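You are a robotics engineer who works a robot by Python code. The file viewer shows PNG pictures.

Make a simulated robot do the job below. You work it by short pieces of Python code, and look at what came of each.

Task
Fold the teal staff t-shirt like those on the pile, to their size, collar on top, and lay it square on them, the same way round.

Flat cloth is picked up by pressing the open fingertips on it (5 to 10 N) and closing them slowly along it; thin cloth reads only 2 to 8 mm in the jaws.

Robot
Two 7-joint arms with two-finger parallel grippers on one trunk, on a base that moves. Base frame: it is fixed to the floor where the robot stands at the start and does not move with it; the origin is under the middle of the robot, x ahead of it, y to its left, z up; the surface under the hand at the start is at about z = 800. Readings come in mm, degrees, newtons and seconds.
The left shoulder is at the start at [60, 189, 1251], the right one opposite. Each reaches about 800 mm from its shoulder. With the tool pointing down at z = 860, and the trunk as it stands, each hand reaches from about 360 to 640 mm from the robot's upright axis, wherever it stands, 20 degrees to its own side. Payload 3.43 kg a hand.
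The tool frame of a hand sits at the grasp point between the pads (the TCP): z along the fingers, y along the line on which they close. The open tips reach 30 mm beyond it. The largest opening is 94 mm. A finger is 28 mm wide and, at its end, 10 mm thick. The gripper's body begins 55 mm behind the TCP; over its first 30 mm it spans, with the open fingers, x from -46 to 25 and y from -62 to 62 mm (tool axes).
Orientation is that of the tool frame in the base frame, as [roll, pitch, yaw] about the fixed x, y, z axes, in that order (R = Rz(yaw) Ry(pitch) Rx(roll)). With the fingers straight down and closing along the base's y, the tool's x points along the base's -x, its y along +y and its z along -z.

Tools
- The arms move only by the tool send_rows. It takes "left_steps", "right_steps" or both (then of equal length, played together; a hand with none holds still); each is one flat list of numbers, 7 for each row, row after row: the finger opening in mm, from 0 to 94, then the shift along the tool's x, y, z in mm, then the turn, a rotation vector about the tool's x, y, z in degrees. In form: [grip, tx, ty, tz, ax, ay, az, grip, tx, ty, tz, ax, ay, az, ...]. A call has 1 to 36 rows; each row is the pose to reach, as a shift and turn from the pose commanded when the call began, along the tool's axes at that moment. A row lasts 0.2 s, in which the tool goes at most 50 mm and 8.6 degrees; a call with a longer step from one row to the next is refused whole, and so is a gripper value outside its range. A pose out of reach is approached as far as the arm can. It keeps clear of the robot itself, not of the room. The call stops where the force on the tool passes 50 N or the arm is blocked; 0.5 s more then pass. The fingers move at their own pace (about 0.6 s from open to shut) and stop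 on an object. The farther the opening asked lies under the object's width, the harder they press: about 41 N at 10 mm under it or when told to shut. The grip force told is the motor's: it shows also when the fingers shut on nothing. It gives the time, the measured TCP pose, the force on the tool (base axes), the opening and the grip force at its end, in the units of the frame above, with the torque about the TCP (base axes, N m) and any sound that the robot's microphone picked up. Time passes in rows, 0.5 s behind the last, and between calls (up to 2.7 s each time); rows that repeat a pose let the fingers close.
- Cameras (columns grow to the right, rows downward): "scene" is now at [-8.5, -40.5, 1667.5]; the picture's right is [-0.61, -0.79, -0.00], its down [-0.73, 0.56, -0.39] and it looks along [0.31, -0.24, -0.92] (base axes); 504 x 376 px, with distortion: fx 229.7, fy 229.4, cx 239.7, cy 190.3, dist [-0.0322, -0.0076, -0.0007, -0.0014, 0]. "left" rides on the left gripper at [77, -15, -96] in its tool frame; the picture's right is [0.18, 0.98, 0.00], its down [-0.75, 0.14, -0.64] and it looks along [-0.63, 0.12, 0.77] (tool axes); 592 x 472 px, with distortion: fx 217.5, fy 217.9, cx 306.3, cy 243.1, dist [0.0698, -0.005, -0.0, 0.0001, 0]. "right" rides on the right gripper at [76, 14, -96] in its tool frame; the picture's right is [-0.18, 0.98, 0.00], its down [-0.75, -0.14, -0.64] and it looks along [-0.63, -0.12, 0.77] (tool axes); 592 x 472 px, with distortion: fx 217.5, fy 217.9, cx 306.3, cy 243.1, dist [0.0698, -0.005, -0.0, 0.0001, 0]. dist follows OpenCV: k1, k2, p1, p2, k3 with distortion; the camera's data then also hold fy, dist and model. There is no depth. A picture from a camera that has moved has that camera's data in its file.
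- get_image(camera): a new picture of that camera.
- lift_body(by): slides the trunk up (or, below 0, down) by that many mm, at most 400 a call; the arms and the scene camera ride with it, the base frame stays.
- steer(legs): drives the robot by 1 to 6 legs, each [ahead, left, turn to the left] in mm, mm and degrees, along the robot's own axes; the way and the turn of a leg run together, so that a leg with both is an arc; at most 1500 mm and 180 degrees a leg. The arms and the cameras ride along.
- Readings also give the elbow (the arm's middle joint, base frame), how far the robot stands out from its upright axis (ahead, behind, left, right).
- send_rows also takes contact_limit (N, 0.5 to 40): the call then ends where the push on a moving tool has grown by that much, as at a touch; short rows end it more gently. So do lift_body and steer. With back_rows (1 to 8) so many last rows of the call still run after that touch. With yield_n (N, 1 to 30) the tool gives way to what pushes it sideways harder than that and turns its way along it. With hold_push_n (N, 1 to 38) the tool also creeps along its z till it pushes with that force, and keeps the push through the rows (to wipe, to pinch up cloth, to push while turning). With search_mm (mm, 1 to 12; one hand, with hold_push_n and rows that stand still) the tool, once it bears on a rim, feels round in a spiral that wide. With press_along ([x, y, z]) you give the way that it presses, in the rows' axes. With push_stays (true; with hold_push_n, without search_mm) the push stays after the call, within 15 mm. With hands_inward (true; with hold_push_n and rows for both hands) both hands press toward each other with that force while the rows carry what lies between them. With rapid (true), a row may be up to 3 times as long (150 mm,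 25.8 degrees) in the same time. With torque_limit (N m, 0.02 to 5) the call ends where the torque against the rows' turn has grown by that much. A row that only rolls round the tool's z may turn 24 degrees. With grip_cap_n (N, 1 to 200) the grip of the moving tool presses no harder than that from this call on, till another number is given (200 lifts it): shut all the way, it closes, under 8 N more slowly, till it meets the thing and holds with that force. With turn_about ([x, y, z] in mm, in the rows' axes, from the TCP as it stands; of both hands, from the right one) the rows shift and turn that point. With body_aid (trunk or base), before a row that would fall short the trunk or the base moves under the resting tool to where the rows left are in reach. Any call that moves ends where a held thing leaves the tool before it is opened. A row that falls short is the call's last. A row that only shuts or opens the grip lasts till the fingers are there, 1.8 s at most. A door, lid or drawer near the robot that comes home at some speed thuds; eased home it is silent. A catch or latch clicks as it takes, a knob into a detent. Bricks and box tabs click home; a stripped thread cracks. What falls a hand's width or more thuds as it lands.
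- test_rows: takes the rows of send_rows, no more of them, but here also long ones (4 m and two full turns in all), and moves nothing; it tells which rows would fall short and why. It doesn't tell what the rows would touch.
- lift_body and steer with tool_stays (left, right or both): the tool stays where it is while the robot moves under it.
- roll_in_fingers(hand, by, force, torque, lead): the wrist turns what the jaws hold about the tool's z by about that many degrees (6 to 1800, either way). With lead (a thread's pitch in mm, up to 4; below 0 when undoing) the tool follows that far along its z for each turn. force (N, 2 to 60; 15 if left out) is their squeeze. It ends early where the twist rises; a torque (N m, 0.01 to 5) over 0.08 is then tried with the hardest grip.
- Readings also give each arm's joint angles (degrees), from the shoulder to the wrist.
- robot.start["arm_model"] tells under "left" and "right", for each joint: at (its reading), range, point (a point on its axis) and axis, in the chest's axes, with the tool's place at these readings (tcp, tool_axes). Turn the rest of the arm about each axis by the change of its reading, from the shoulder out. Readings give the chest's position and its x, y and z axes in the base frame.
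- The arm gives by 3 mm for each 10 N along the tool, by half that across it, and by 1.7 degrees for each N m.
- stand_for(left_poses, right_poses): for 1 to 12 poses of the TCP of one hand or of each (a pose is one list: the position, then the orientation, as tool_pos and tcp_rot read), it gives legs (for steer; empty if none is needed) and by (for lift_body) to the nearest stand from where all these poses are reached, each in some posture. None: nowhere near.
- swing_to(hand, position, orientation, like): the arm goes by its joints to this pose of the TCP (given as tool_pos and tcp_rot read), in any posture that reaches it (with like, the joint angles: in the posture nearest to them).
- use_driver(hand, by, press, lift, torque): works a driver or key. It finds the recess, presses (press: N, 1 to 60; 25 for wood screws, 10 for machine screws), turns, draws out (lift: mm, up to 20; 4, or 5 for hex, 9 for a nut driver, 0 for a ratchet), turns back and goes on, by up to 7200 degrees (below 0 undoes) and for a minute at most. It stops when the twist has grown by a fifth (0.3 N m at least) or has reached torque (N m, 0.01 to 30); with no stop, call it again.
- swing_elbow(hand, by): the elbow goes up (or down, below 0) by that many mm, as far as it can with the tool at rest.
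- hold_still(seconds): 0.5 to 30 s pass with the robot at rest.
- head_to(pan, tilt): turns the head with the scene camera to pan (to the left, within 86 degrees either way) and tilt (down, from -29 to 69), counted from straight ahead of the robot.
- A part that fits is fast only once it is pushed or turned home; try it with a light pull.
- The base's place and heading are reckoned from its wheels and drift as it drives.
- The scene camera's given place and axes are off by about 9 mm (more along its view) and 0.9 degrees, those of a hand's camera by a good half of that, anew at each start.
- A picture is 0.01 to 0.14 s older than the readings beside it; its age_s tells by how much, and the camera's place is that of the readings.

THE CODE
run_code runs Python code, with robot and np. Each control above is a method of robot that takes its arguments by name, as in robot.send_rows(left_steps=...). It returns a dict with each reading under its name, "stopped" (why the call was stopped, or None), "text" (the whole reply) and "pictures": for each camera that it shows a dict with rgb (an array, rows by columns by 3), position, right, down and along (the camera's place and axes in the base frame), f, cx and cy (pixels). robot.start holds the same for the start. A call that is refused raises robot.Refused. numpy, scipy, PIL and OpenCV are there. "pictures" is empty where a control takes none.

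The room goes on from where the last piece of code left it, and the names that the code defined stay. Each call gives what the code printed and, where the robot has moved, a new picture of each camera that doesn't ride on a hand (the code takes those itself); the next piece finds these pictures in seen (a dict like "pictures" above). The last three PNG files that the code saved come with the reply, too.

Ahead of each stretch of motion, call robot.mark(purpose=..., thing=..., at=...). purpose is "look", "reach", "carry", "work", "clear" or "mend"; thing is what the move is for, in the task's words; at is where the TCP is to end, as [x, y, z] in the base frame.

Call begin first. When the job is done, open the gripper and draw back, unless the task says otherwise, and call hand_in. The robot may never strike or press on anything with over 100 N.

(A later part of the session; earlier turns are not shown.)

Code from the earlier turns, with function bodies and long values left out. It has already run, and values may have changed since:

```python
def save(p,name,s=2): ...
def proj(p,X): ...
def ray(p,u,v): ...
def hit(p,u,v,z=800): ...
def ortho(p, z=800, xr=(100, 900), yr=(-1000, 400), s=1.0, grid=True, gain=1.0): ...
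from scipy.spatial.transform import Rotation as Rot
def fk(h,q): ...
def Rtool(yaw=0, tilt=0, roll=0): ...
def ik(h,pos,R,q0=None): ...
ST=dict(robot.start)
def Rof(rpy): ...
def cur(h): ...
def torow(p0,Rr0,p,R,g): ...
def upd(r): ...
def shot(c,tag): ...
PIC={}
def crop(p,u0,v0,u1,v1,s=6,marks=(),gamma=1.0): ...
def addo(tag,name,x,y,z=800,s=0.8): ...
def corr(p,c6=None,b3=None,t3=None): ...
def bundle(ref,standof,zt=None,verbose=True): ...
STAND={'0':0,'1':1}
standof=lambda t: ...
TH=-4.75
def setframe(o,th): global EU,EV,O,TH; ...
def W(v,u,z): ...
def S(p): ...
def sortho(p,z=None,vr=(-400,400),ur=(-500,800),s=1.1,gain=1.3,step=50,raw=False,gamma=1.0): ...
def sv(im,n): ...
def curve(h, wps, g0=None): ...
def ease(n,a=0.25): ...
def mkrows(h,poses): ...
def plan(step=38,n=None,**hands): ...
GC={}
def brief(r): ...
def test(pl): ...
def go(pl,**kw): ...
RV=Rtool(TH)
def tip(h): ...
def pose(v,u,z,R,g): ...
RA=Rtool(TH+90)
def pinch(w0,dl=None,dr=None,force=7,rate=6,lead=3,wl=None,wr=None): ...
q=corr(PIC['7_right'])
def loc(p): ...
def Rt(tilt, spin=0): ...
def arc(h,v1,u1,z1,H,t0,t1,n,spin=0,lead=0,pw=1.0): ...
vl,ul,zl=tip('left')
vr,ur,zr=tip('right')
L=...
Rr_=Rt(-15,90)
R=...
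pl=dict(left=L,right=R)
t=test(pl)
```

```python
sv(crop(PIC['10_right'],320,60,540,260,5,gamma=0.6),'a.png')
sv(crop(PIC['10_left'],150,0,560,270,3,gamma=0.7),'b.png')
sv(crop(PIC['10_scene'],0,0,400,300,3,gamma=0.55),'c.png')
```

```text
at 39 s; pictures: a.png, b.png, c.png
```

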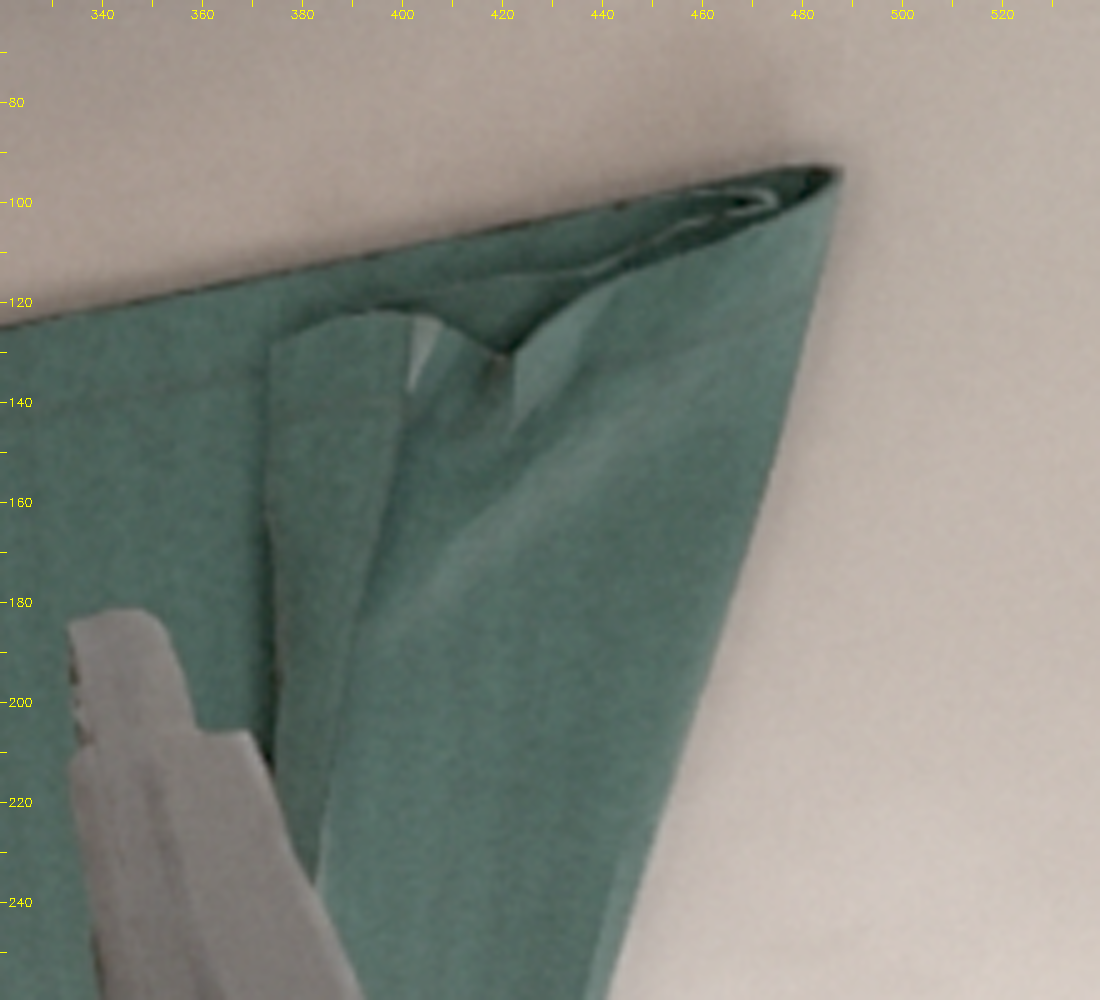

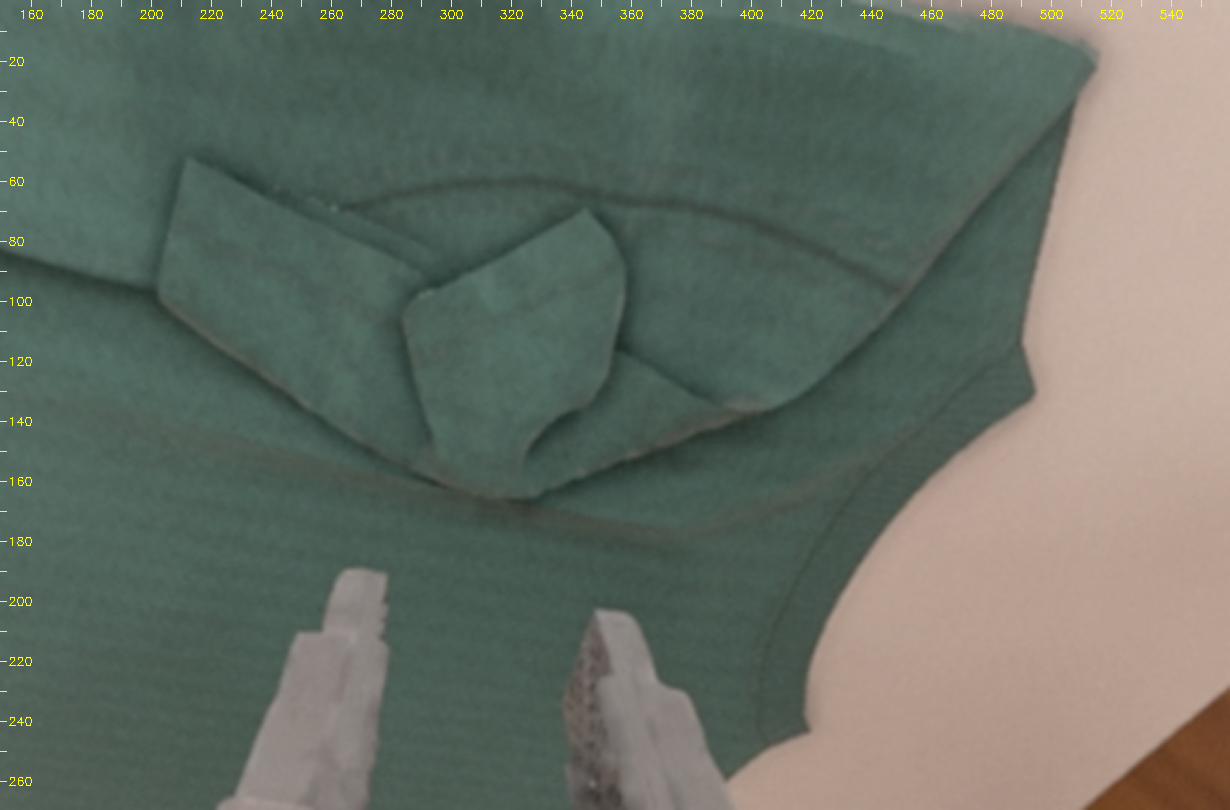

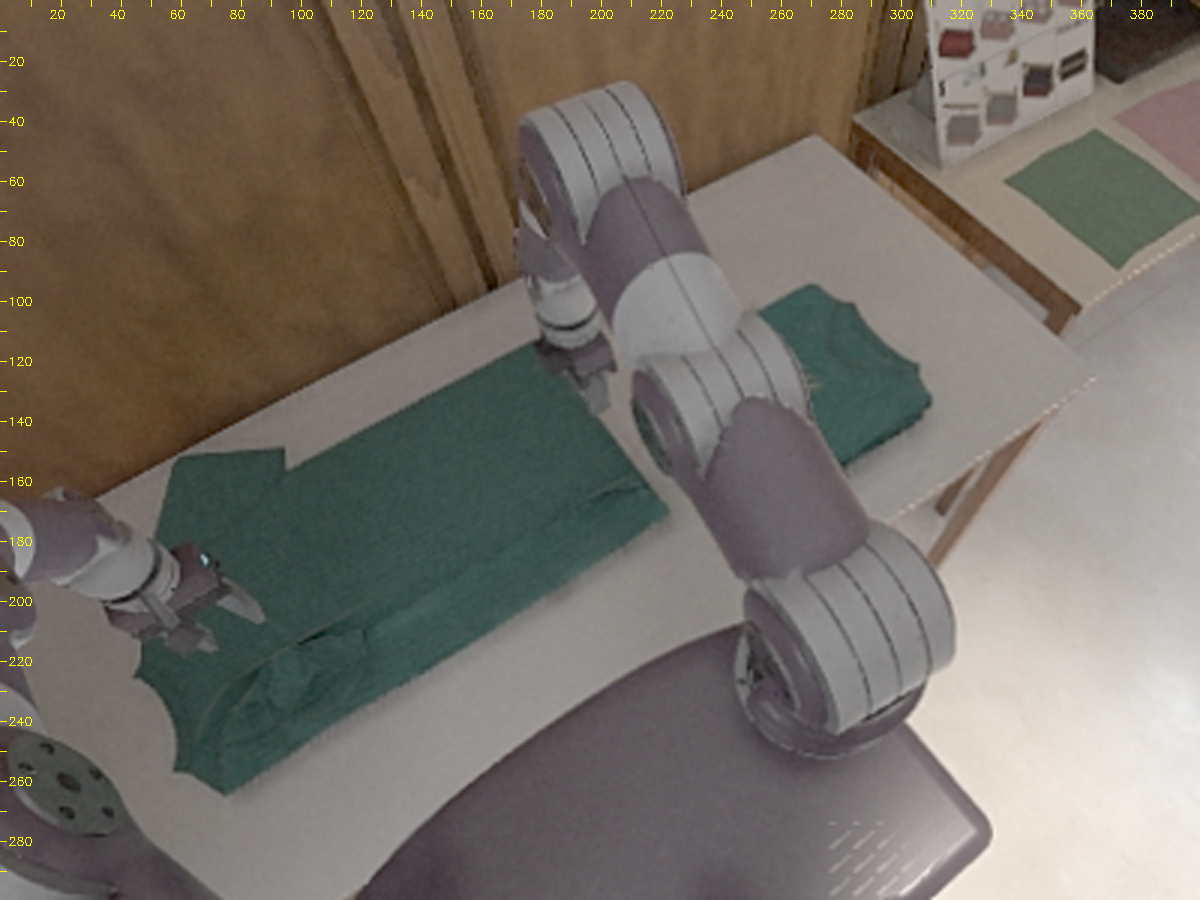

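```python
robot.mark(purpose='reach',thing='teal staff t-shirt (far sleeve and hem corner)',at=W(175,519,942).tolist())
r=upd(robot.steer(legs=[[195,-2,-0.7]])); brief(r); print(S(r['robot x, y, heading'][:2]+[0]))
STAND['11']=2
for c in ['scene','left','right']: shot(c,'11')
sv(sortho(PIC['11_scene'],vr=(-300,400),ur=(-450,800),gain=2.2,s=1.15),'c.png')
sv(np.hstack([sortho(PIC['11_left'],vr=(0,450),ur=(350,750),s=1.8,step=25),sortho(PIC['11_right'],vr=(0,450),ur=(-100,300),s=1.8,step=25)]),'a.png')
sv(np.hstack([PIC['11_left']['rgb'],PIC['11_right']['rgb']]),'b.png')
```

```text
t 41.3 stopped None
left S [178.  509.7 942.1] rot [179.8, 0.1, 174.4] F [0.0, 0.1, -0.2] w 46.8 gf 0.1 q [7.6, 46.5, 39.3, 56.1, -0.3, 38.0, -7.9]
right S [191.2   8.2 938.4] rot [179.9, -0.2, -95.4] F [-0.1, 0.3, -0.2] w 32.8 gf 0.1 q [7.1, 76.8, -20.8, 89.8, -0.4, 34.1, -96.4]
base [196.7, -343.4, -5.1] chest [202.1, -345.1, 1252.6]
[-354.7910321   261.71926475    0.        ]
at 41 s; pictures: scene, c.png, a.png, b.png
```

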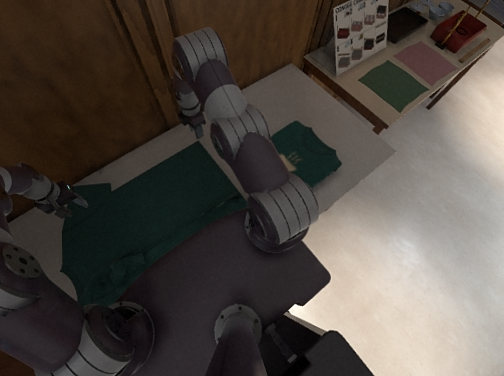

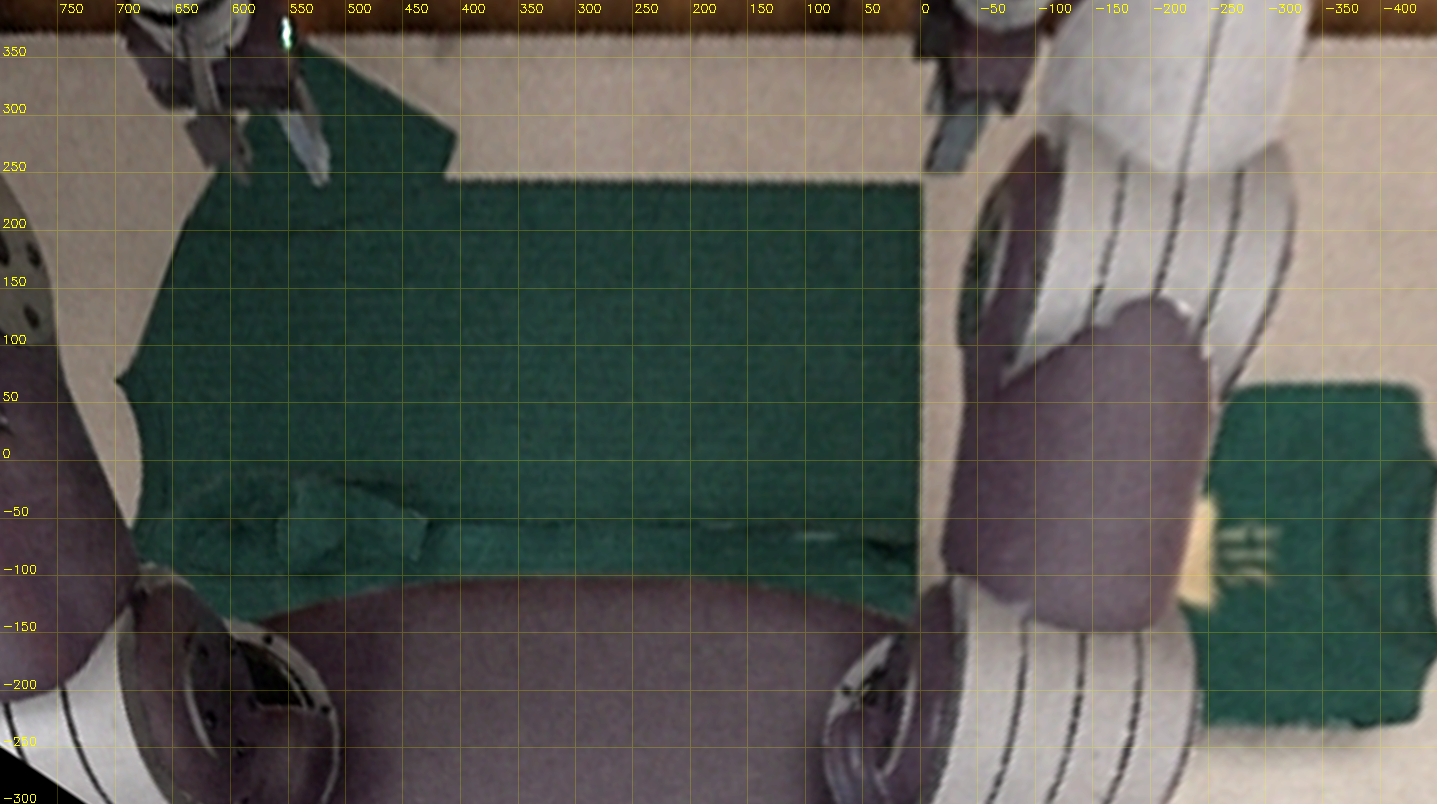

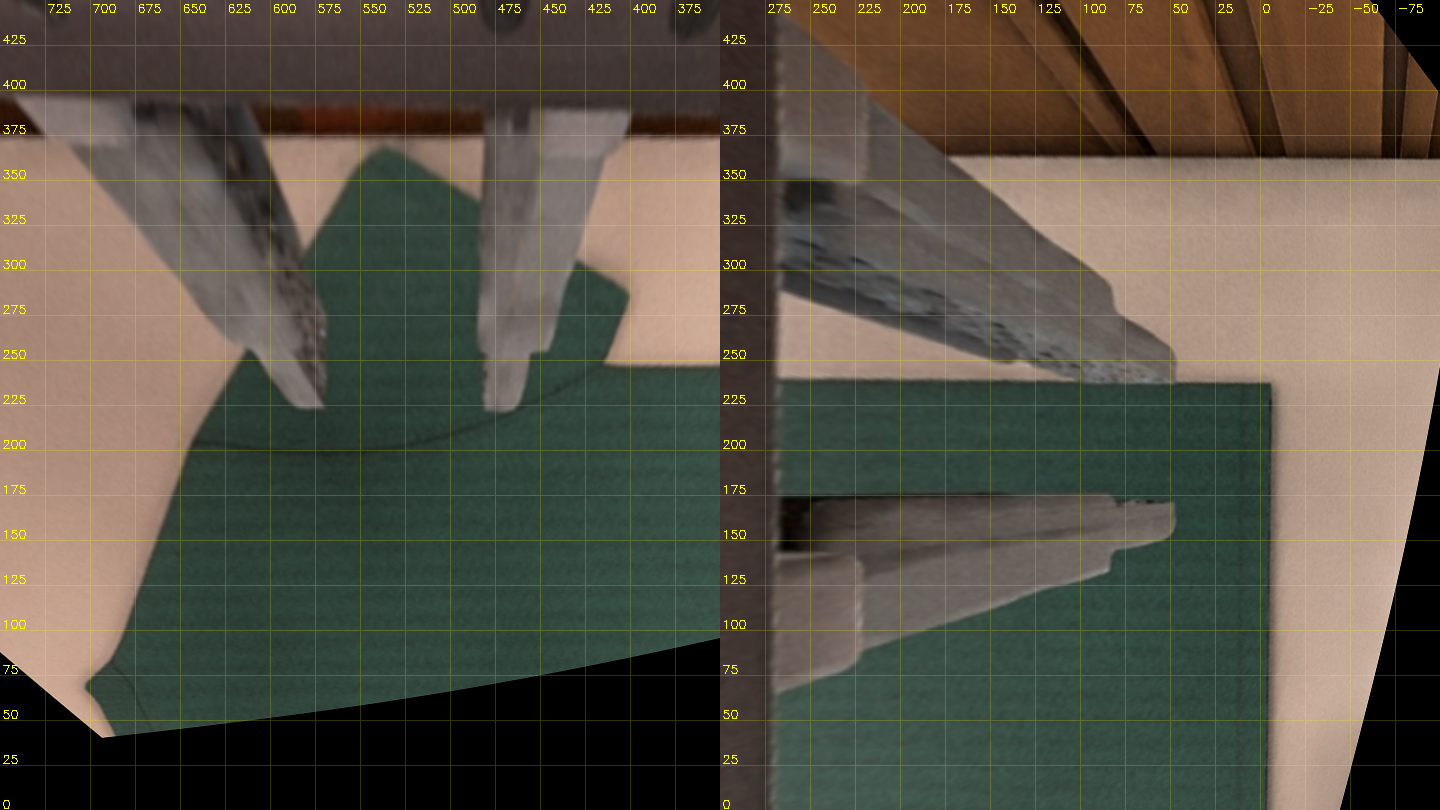

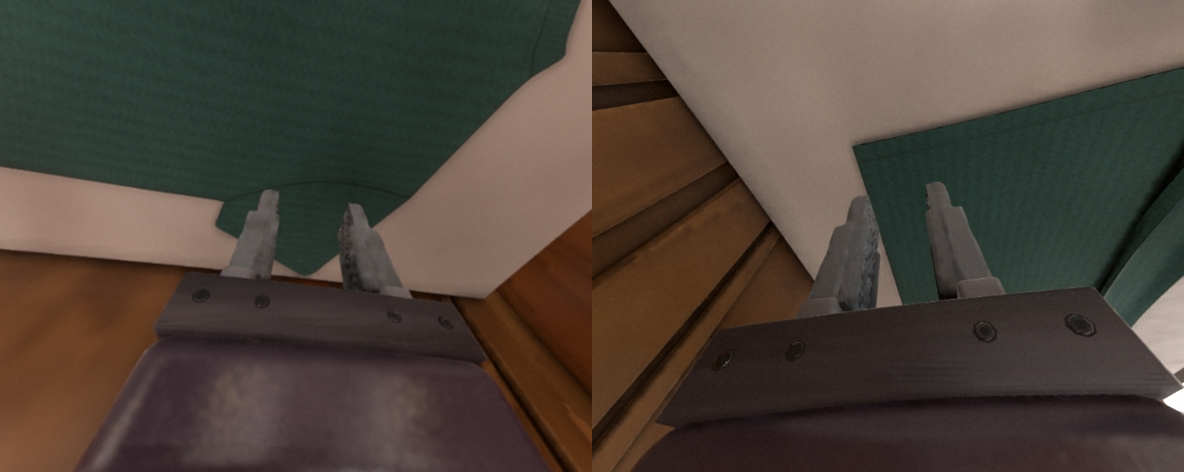

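```python
RL=Rt(22)
pl=plan(step=30,left=[pose(295,520,860,Rt(18),42),pose(318,522,814,RL,41)],right=[pose(214,9,850,RA,33),pose(215.5,9,804,RA,33)])
t=test(pl); print(len(pl['left']),t)
if 'every row' in t:
    robot.mark(purpose='reach',thing='teal staff t-shirt (far sleeve and hem corner)',at=pl['left'][-1][0].tolist())
    go(pl); STAND['12']=2
    for c in ['left','right']: shot(c,'12')
    print(tip('left'),tip('right'))
    sv(np.hstack([sortho(PIC['12_left'],vr=(200,450),ur=(400,650),s=2.8,step=25),sortho(PIC['12_right'],vr=(100,350),ur=(-100,150),s=2.8,step=25)]),'a.png')
    sv(np.hstack([PIC['12_left']['rgb'],PIC['12_right']['rgb']]),'b.png')
```

```text
8 every row is in reach
t 44.0 stopped None
left S [307.5 522.1 841.2] rot [179.9, 22.0, 175.3] F [-0.3, -0.1, 0.2] w 40.7 gf 0.2 q [8.2, 84.9, 21.4, 25.9, 6.6, 26.0, -13.2]
right S [216.6   9.3 833.5] rot [-180.0, -0.1, -94.9] F [0.0, -0.4, 0.3] w 32.8 gf 0.0 q [6.7, 96.1, -18.2, 65.1, -0.1, 36.8, -96.8]
  > left joints allow a turn about the tool's z of: [160.0, -180.0]
  > right joints allow a turn about the tool's z of: [270.0, -70.0]
base [196.6, -343.4, -5.1] chest [202.5, -345.0, 1252.9]
[318.76358586 522.1208078  813.38452673] [216.57638217   9.2137782  803.50004569]
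at 44 s; pictures: scene, a.png, b.png
```

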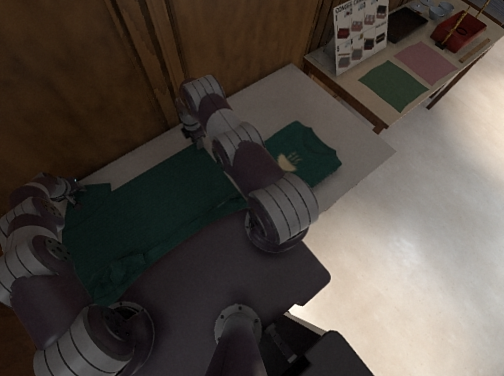

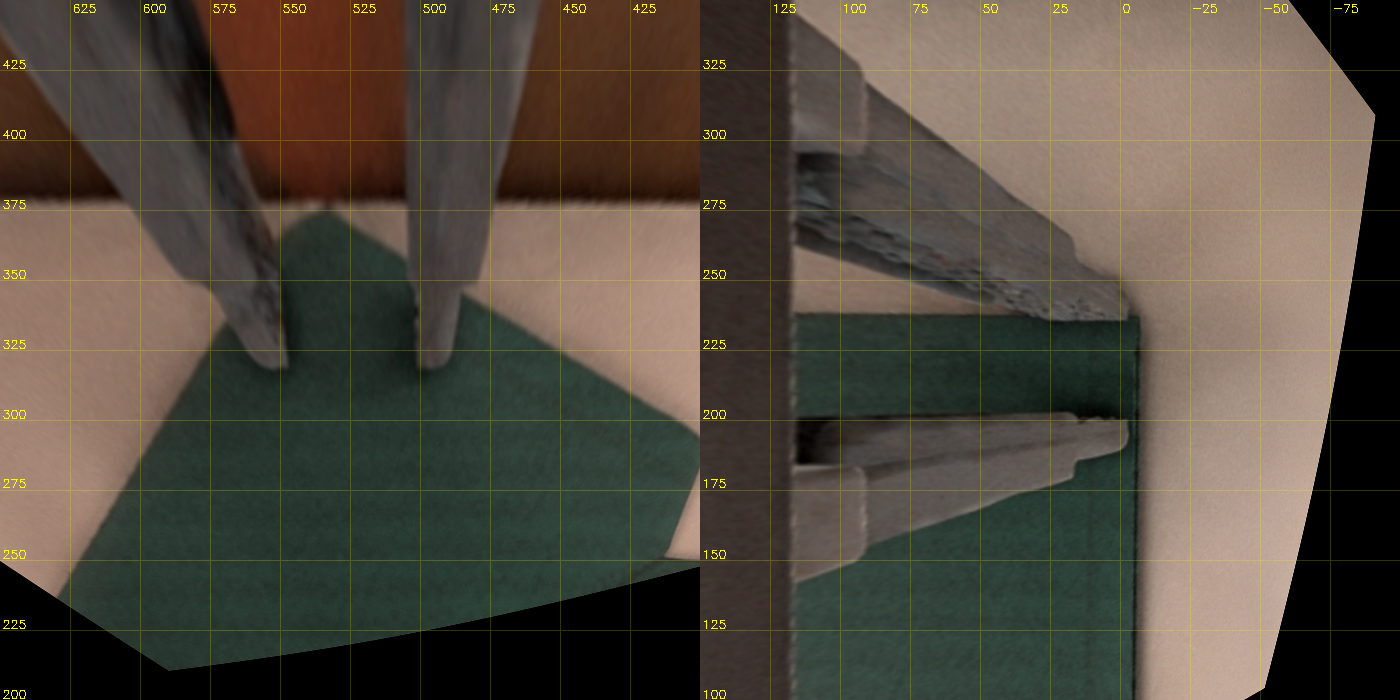

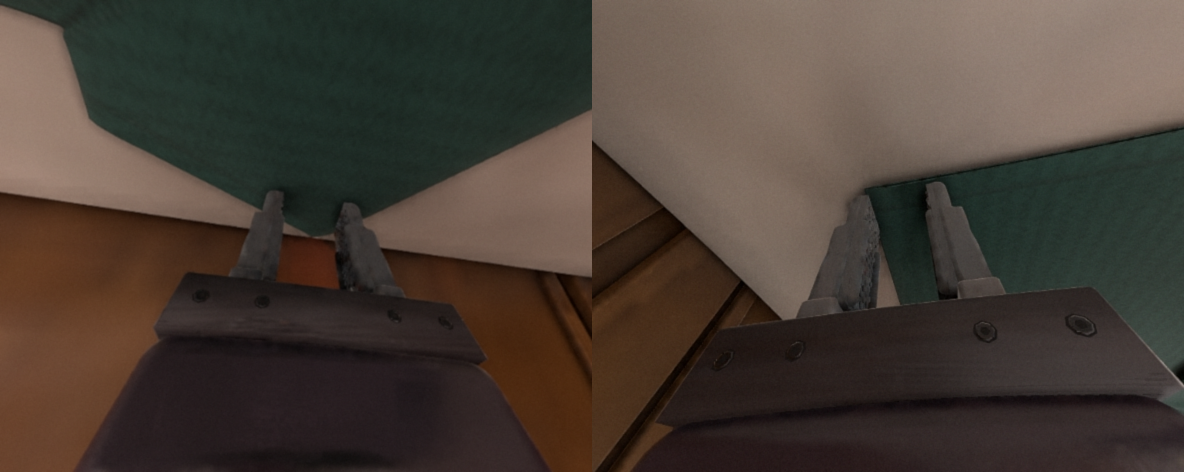

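```python
robot.mark(purpose='work',thing='teal staff t-shirt (pinch the far side)',at=W(310,514,835).tolist())
pinch(41,(0,-8),(0,11),rate=6,lead=4,wl=41,wr=33)
STAND['13']=2
for c in ['left','right']: shot(c,'13')
print(tip('left'),tip('right'))
sv(np.hstack([crop(PIC['13_left'],150,60,460,330,2,gamma=.7),crop(PIC['13_right'],150,60,460,330,2,gamma=.7)]),'b.png')
```

```text
t 46.6 stopped None
left S [312.3 515.2 835.7] rot [179.9, 22.1, 175.2] F [-0.7, 1.4, 6.4] w 3.9 gf 5.7 q [7.3, 89.3, 17.6, 23.5, 5.4, 27.7, -11.4]
right S [206.    9.  827.1] rot [-179.9, 0.0, -94.9] F [1.4, 0.2, 5.8] w 0.0 gf 31.9 q [6.9, 95.2, -17.1, 67.9, 0.1, 33.9, -97.1]
  > left joints allow a turn about the tool's z of: [160.0, -180.0]
  > right joints allow a turn about the tool's z of: [270.0, -70.0]
base [196.6, -343.4, -5.1] chest [201.3, -344.7, 1252.9]
[323.59400145 515.27367398 807.90418341] [206.01559967   8.9861731  797.10004569]
at 47 s; pictures: scene, b.png
```

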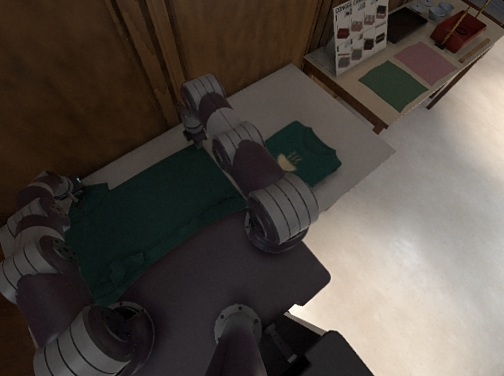

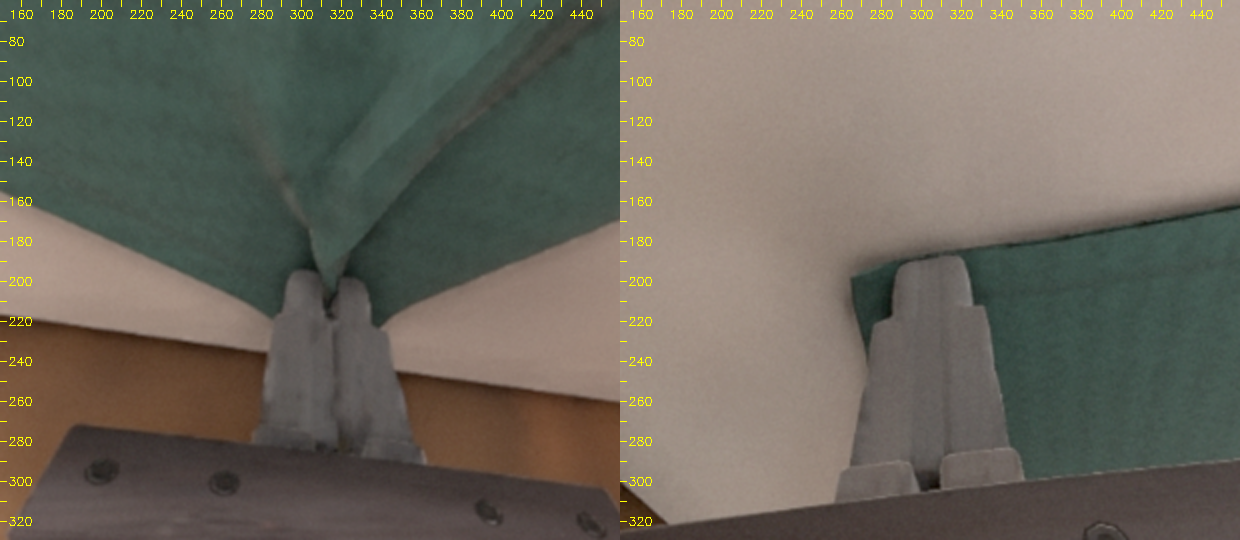

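```python
sv(sortho(PIC['13_right'],z=797,vr=(130,280),ur=(-50,150),s=4,step=25,gamma=.8),'a.png')
print(S(hit(corr(PIC['13_right']),265.5,198,797)),S(hit(corr(PIC['12_right']),272.5,189,797)))
sv(sortho(PIC['13_scene'] if '13_scene' in PIC else shot('scene','13'),vr=(-200,400),ur=(-100,800),gain=2.2,s=1.3),'c.png')
```

```text
[230.89995194  -4.26414679 797.        ] [237.07062923  -5.80835573 797.        ]
at 47 s; pictures: a.png, c.png
```

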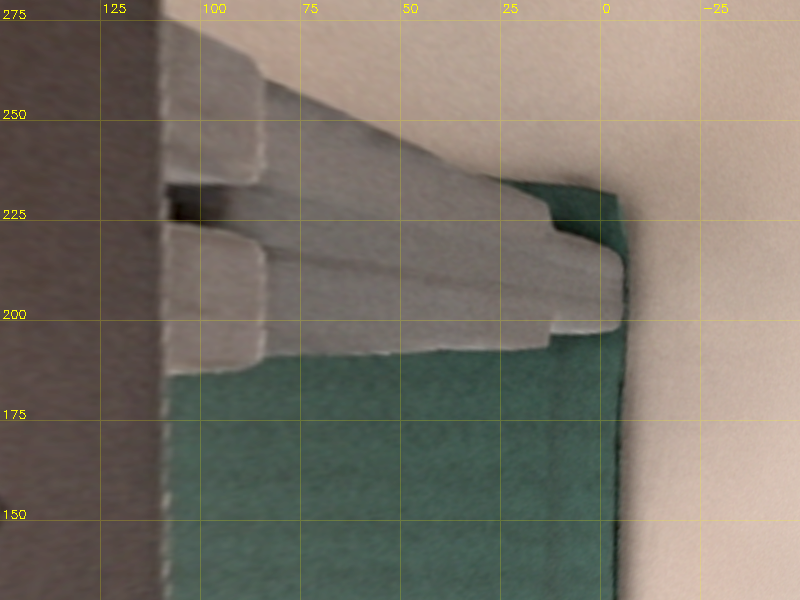

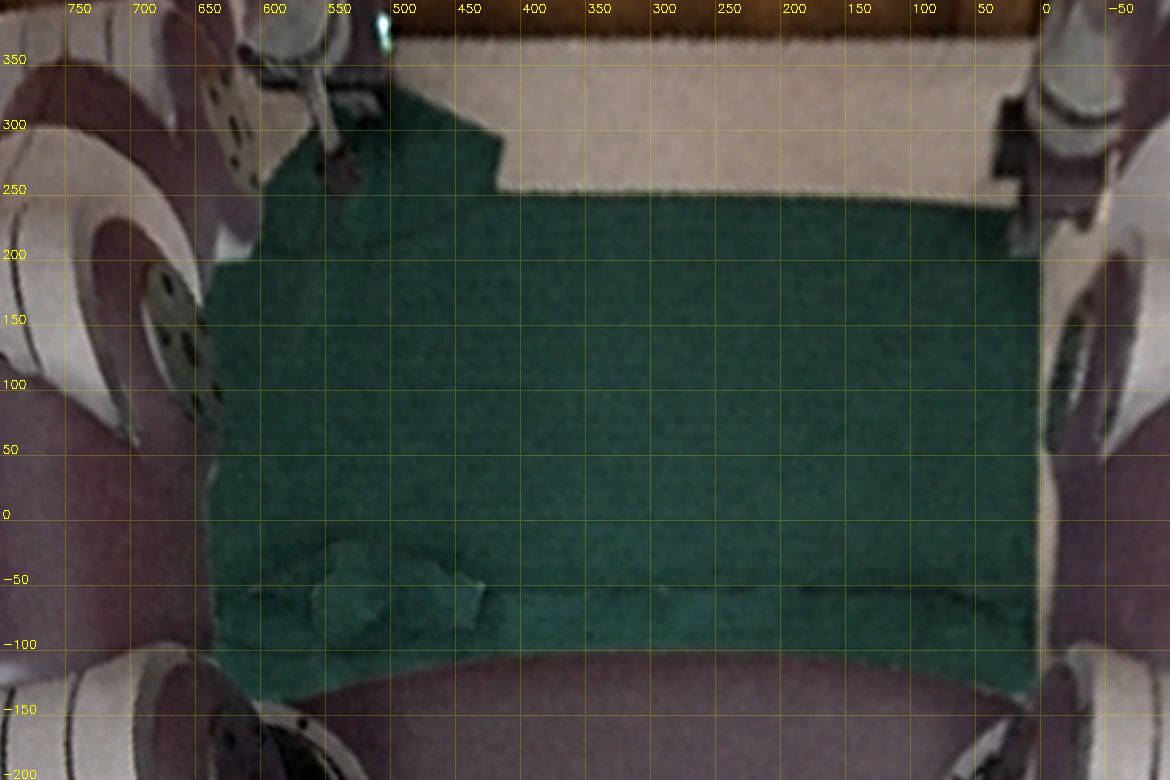

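```python
robot.mark(purpose='mend',thing='teal staff t-shirt (pinch the far hem corner again)',at=W(209,10,827).tolist())
go(dict(right=[pose(206,9,806,RA,0),pose(208,10,807,RA,38),pose(209,10,805,RA,38),pose(209,10,799,RA,38)]))
r=upd(robot.send_rows(right_steps=[38,0,0,0,0,0,0]*4,hold_push_n=8)); brief(r)
STAND['14']=2; shot('right','14'); print(tip('right'))
sv(sortho(PIC['14_right'],z=797,vr=(130,280),ur=(-50,150),s=4,step=25,gamma=.8),'a.png')
```

```text
t 48.0 stopped None
left S [312.5 514.8 835.7] rot [179.9, 22.1, 175.2] F [-0.1, 1.0, 6.0] w 3.9 gf 5.8 q [7.3, 89.3, 17.6, 23.5, 5.5, 27.7, -11.4]
right S [208.   10.3 827.2] rot [-180.0, 0.0, -94.6] F [-1.4, -0.7, 4.7] w 38.0 gf 0.2 q [6.7, 95.4, -17.0, 66.9, 0.0, 34.6, -97.1]
  > right joints allow a turn about the tool's z of: [270.0, -70.0]
base [196.6, -343.4, -5.1] chest [201.3, -345.0, 1252.9]
t 49.1 stopped None
left S [312.4 514.9 835.6] rot [179.9, 22.2, 175.2] F [0.0, 0.8, 6.7] w 3.9 gf 5.7 q [7.3, 89.5, 17.4, 23.4, 5.5, 27.7, -11.4]
right S [207.9  10.1 827.1] rot [179.9, -0.1, -94.6] F [-0.8, -0.1, 6.2] w 38.0 gf 0.1 q [6.7, 95.6, -17.0, 66.5, -0.2, 34.8, -96.9]
  > right joints allow a turn about the tool's z of: [270.0, -70.0]
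base [196.6, -343.4, -5.1] chest [200.8, -344.8, 1252.9]
[207.8213402   10.09599543 797.10009139]
at 49 s; pictures: scene, a.png
```

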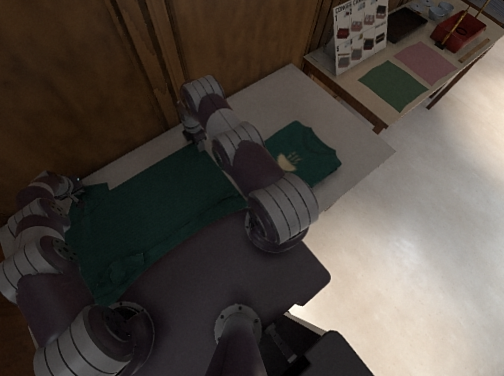

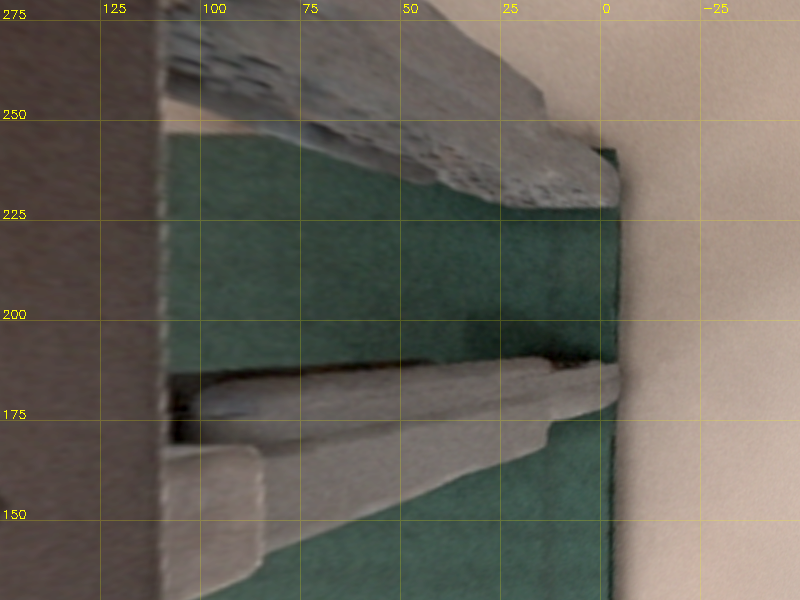

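```python
pinch(38,None,(0,13),force=8,rate=4,lead=1)
STAND['15']=2; shot('right','15'); print(tip('right'))
sv(crop(PIC['15_right'],150,60,460,330,3,gamma=.7),'b.png')
```

```text
t 51.5 stopped None
left S [312.5 514.9 835.7] rot [179.9, 22.1, 175.2] F [-0.4, 0.6, 6.3] w 3.9 gf 5.8 q [7.3, 89.3, 17.6, 23.5, 5.5, 27.7, -11.5]
right S [196.5  10.  827. ] rot [-179.8, -0.1, -94.6] F [2.3, 0.5, 7.6] w 5.3 gf 8.7 q [6.9, 93.0, -15.8, 71.5, -0.1, 31.1, -97.3]
  > right joints allow a turn about the tool's z of: [270.0, -70.0]
base [196.6, -343.4, -5.1] chest [201.3, -344.7, 1252.9]
[196.65098231   9.95792655 797.00022846]
at 52 s; pictures: scene, b.png
```

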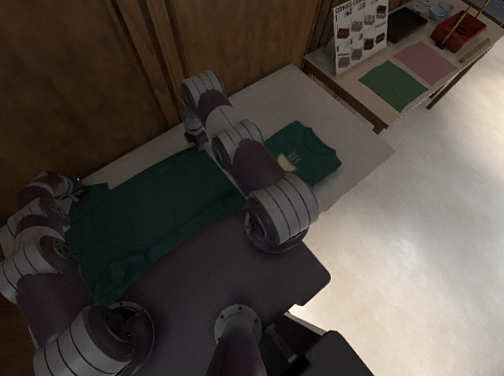

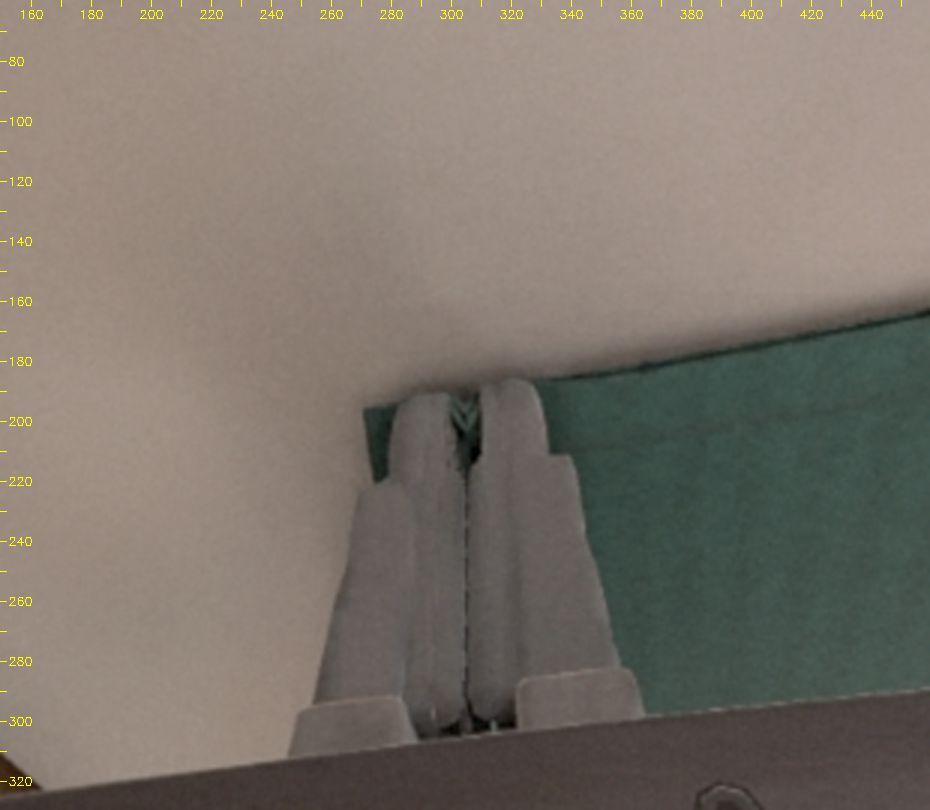

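```python
pl=dict(left=arc('left',34,519,830,62,22,30,14),right=arc('right',72,9,812,38,0,20,14,spin=90,pw=1.5))
t=test(pl); print(t)
if 'every row' in t:
    robot.mark(purpose='work',thing='teal staff t-shirt (fold the far side in)',at=pl['left'][-1][0].tolist())
    go(pl); STAND['16']=2
    for c in ['scene','left','right']: shot(c,'16')
    print(tip('left'),tip('right'))
    sv(np.hstack([PIC['16_left']['rgb'],PIC['16_right']['rgb']]),'b.png')
    sv(sortho(PIC['16_scene'],vr=(-250,300),ur=(-200,800),gain=2.2,s=1.3),'c.png')
    sv(np.hstack([sortho(PIC['16_left'],vr=(-200,200),ur=(350,750),s=1.8,step=25),sortho(PIC['16_right'],vr=(-200,200),ur=(-100,300),s=1.8,step=25)]),'a.png')
```

```text
left hand would fall short: row 12, 13, 14 (row 12: joint 3, 7 at its end (1 is at the shoulder); short by 13.0 mm and 1.0 degrees; another posture of the arm reaches the last pose; with body_aid the robot looks for a place from which the rows are in reach)
right hand would fall short: row 13, 14 (row 13: joint 3, 7 at its end (1 is at the shoulder); short by 7.0 mm and 2.0 degrees; another posture of the arm reaches the last pose; with body_aid the robot looks for a place from which the rows are in reach)
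at 52 s; pictures: scene
```

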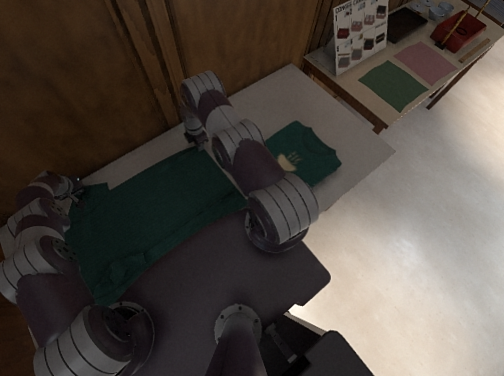

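```python
pl={}
for h,opts in (('left',[(22,),(16,),(10,),(5,)]),('right',[(10,),(5,),(0,)])):
    for (tl,) in opts:
        a=arc('left',34,519,828,62,22,tl,14) if h=='left' else arc('right',72,9,811,38,0,tl,14,spin=90,pw=1.5)
        t=test({h:a}); print(h,tl,t)
        if 'every row' in t: pl[h]=a; break
if len(pl)==2 and 'every row' in test(pl):
    robot.mark(purpose='work',thing='teal staff t-shirt (fold the far side in)',at=pl['left'][-1][0].tolist())
    go(pl); STAND['16']=2
    for c in ['scene','left','right']: shot(c,'16')
    print(tip('left'),tip('right'))
    sv(np.hstack([PIC['16_left']['rgb'],PIC['16_right']['rgb']]),'b.png')
    sv(sortho(PIC['16_scene'],vr=(-250,300),ur=(-200,800),gain=2.2,s=1.3),'c.png')
    sv(np.hstack([sortho(PIC['16_left'],vr=(-200,200),ur=(350,750),s=1.8,step=25),sortho(PIC['16_right'],vr=(-200,200),ur=(-100,300),s=1.8,step=25)]),'a.png')
```

```text
left 22 every row is in reach
right 10 every row is in reach
t 55.0 stopped None
left S [ 21.8 518.3 853.2] rot [-179.8, 21.8, 175.5] F [0.1, -0.9, 0.5] w 3.9 gf 5.8 q [16.7, 10.1, 89.5, 73.5, 156.2, 15.4, -172.1]
right S [ 66.1   8.7 838.5] rot [-170.4, 0.2, -94.7] F [0.0, 0.9, 0.5] w 5.3 gf 9.3 q [10.9, 32.7, 61.9, 73.8, 43.8, 3.0, -144.7]
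  > left joints allow a turn about the tool's z of: [0.0, -350.0]
  > right joints allow a turn about the tool's z of: [360.0, -60.0]
base [196.6, -343.4, -5.1] chest [200.6, -344.9, 1212.6]
[ 32.89806512 518.22556728 825.34559489] [ 71.10924659   8.81165524 808.9202991 ]
at 55 s; pictures: scene, b.png, c.png, a.png
```

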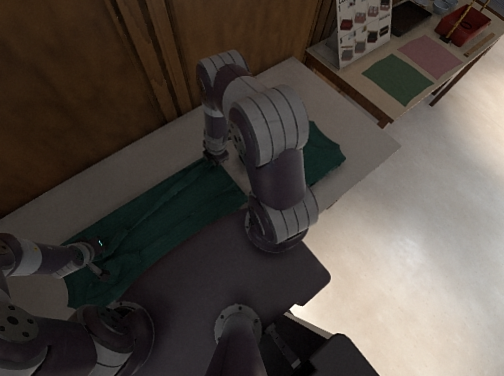

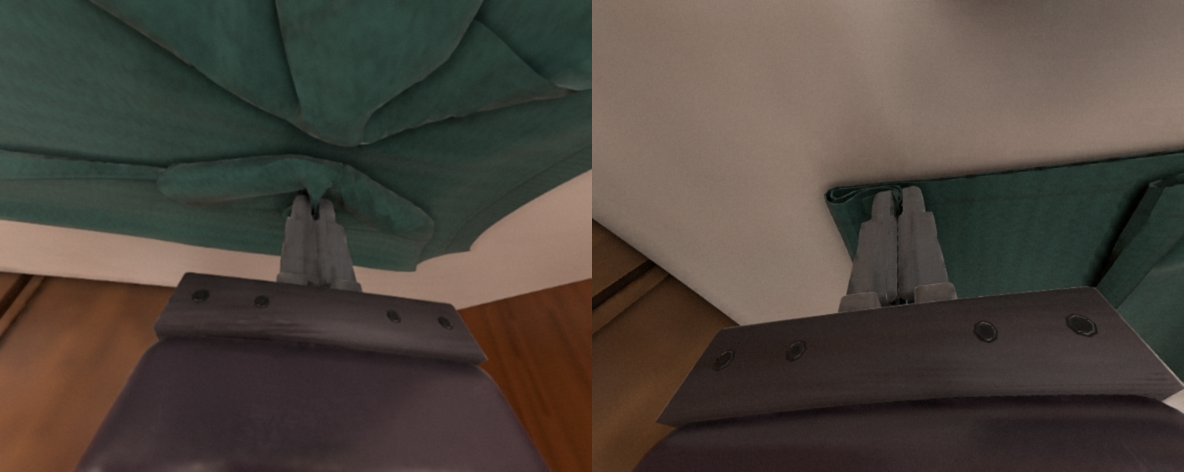

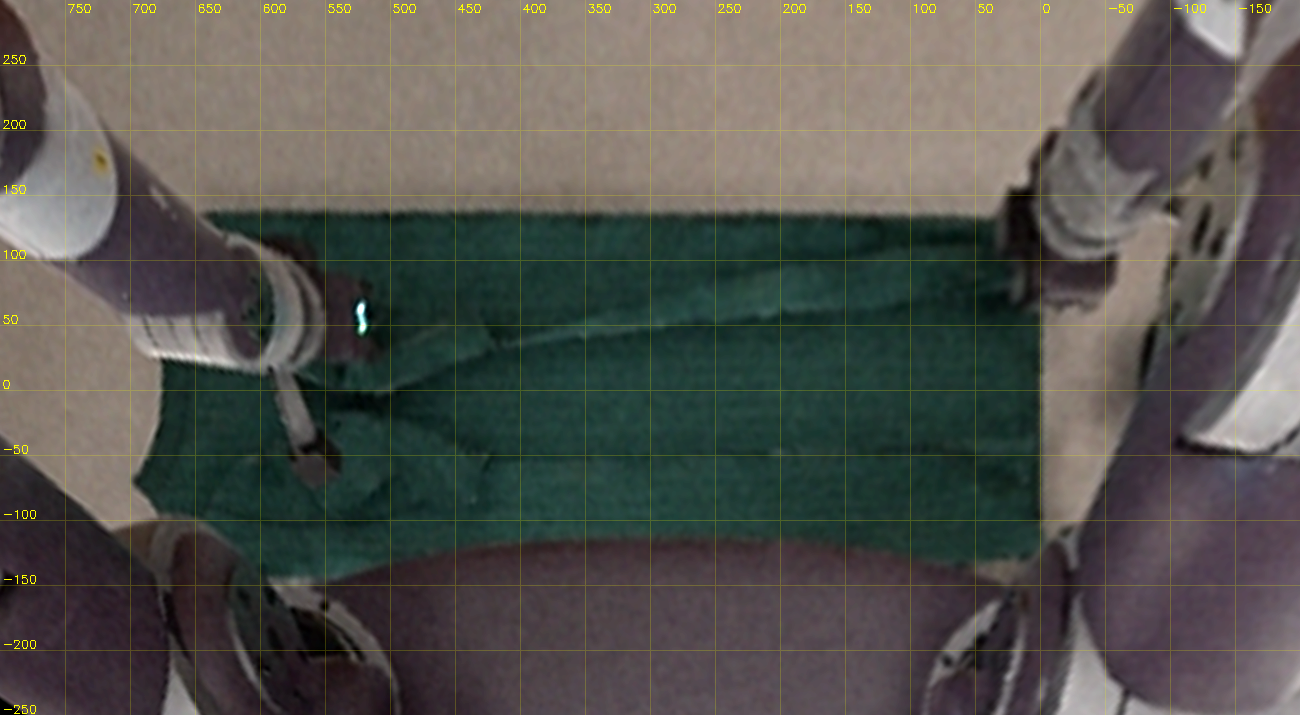

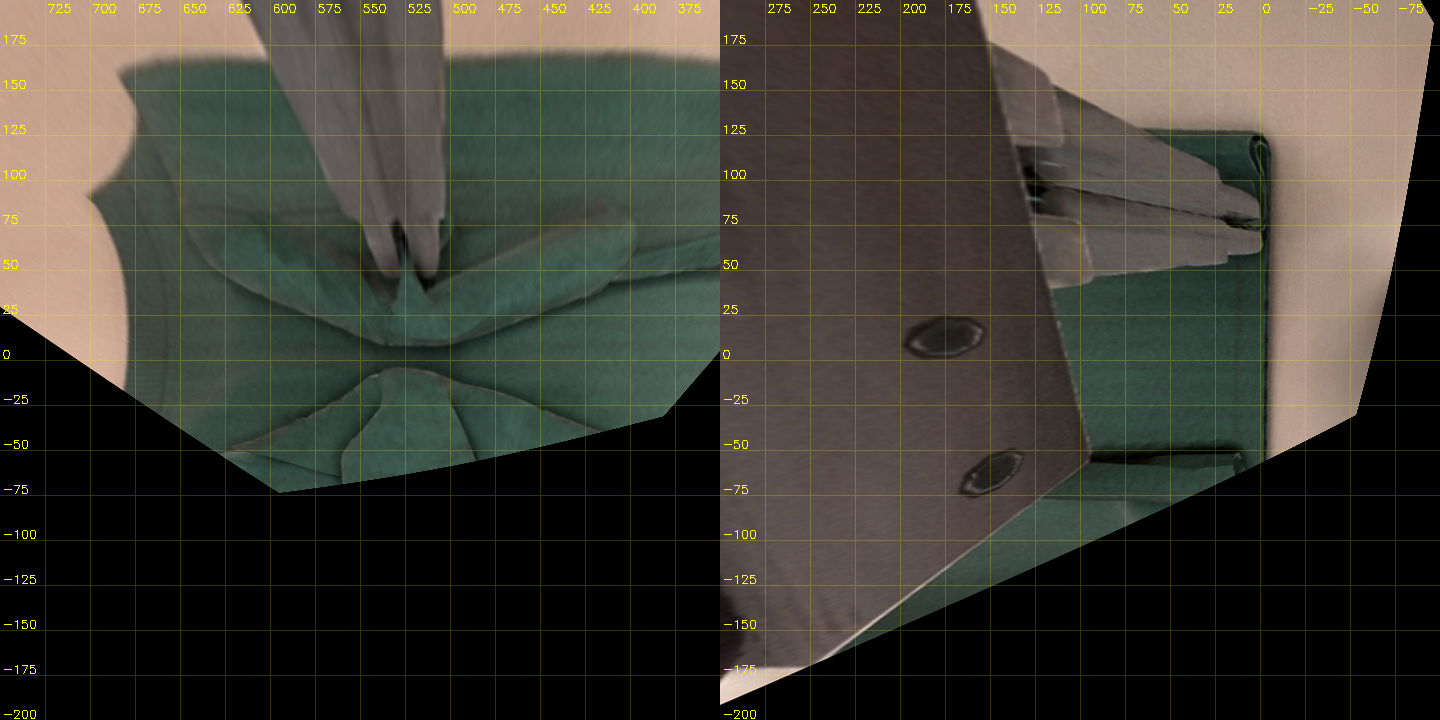

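```python
vl,ul,zl=tip('left'); vr,ur,zr=tip('right')
L=[pose(vl,ul,821,Rt(22),0),pose(vl,ul+1,820,Rt(22),24),pose(vl,ul+2,824,Rt(22),42),pose(vl-2,ul+2,840,Rt(22),42),pose(vl-4,ul,865,Rt(22),42),pose(vl-4,ul-4,892,Rt(22),42),pose(vl-4,ul-8,910,Rt(22),42)]
Rr_=Rt(10,90)
R=[pose(vr,ur,809,Rr_,0),pose(vr-3,ur,810,Rr_,20),pose(vr-12,ur,812,Rr_,34),pose(vr-28,ur,818,Rt(8,90),36),pose(vr-38,ur,845,Rt(5,90),40),pose(vr-44,ur,880,Rt(2,90),44),pose(vr-46,ur,902,Rt(0,90),44)]
pl=dict(left=L,right=R); t=test(pl); print(t)
if 'every row' in t:
    robot.mark(purpose='clear',thing='teal staff t-shirt (let go of the far side)',at=L[-1][0].tolist())
    go(pl); STAND['17']=2
    for c in ['scene','left','right']: shot(c,'17')
    sv(np.hstack([PIC['17_left']['rgb'],PIC['17_right']['rgb']]),'b.png')
    sv(sortho(PIC['17_scene'],vr=(-250,300),ur=(-200,800),gain=2.2,s=1.3),'c.png')
    sv(np.hstack([sortho(PIC['17_left'],z=803,vr=(-200,200),ur=(350,750),s=1.8,step=25),sortho(PIC['17_right'],z=802,vr=(-200,200),ur=(-100,300),s=1.8,step=25)]),'a.png')
```

```text
every row is in reach
t 57.5 stopped None
left S [ 17.9 510.9 937.4] rot [179.9, 21.8, 175.0] F [0.0, -0.1, 0.4] w 41.8 gf 0.1 q [15.2, -7.9, 85.1, 88.9, 143.3, 9.2, -157.7]
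right S [ 24.9   9.3 930.7] rot [179.9, -0.1, -94.6] F [0.3, 0.1, 0.0] w 43.7 gf 0.2 q [10.7, 43.2, 12.1, 118.5, -1.3, 6.2, -99.9]
  > left joints allow a turn about the tool's z of: [60.0, -350.0]
  > right joints allow a turn about the tool's z of: [270.0, -70.0]
base [196.6, -343.4, -5.1] chest [201.1, -344.9, 1224.1]
at 57 s; pictures: scene, b.png, c.png, a.png
```

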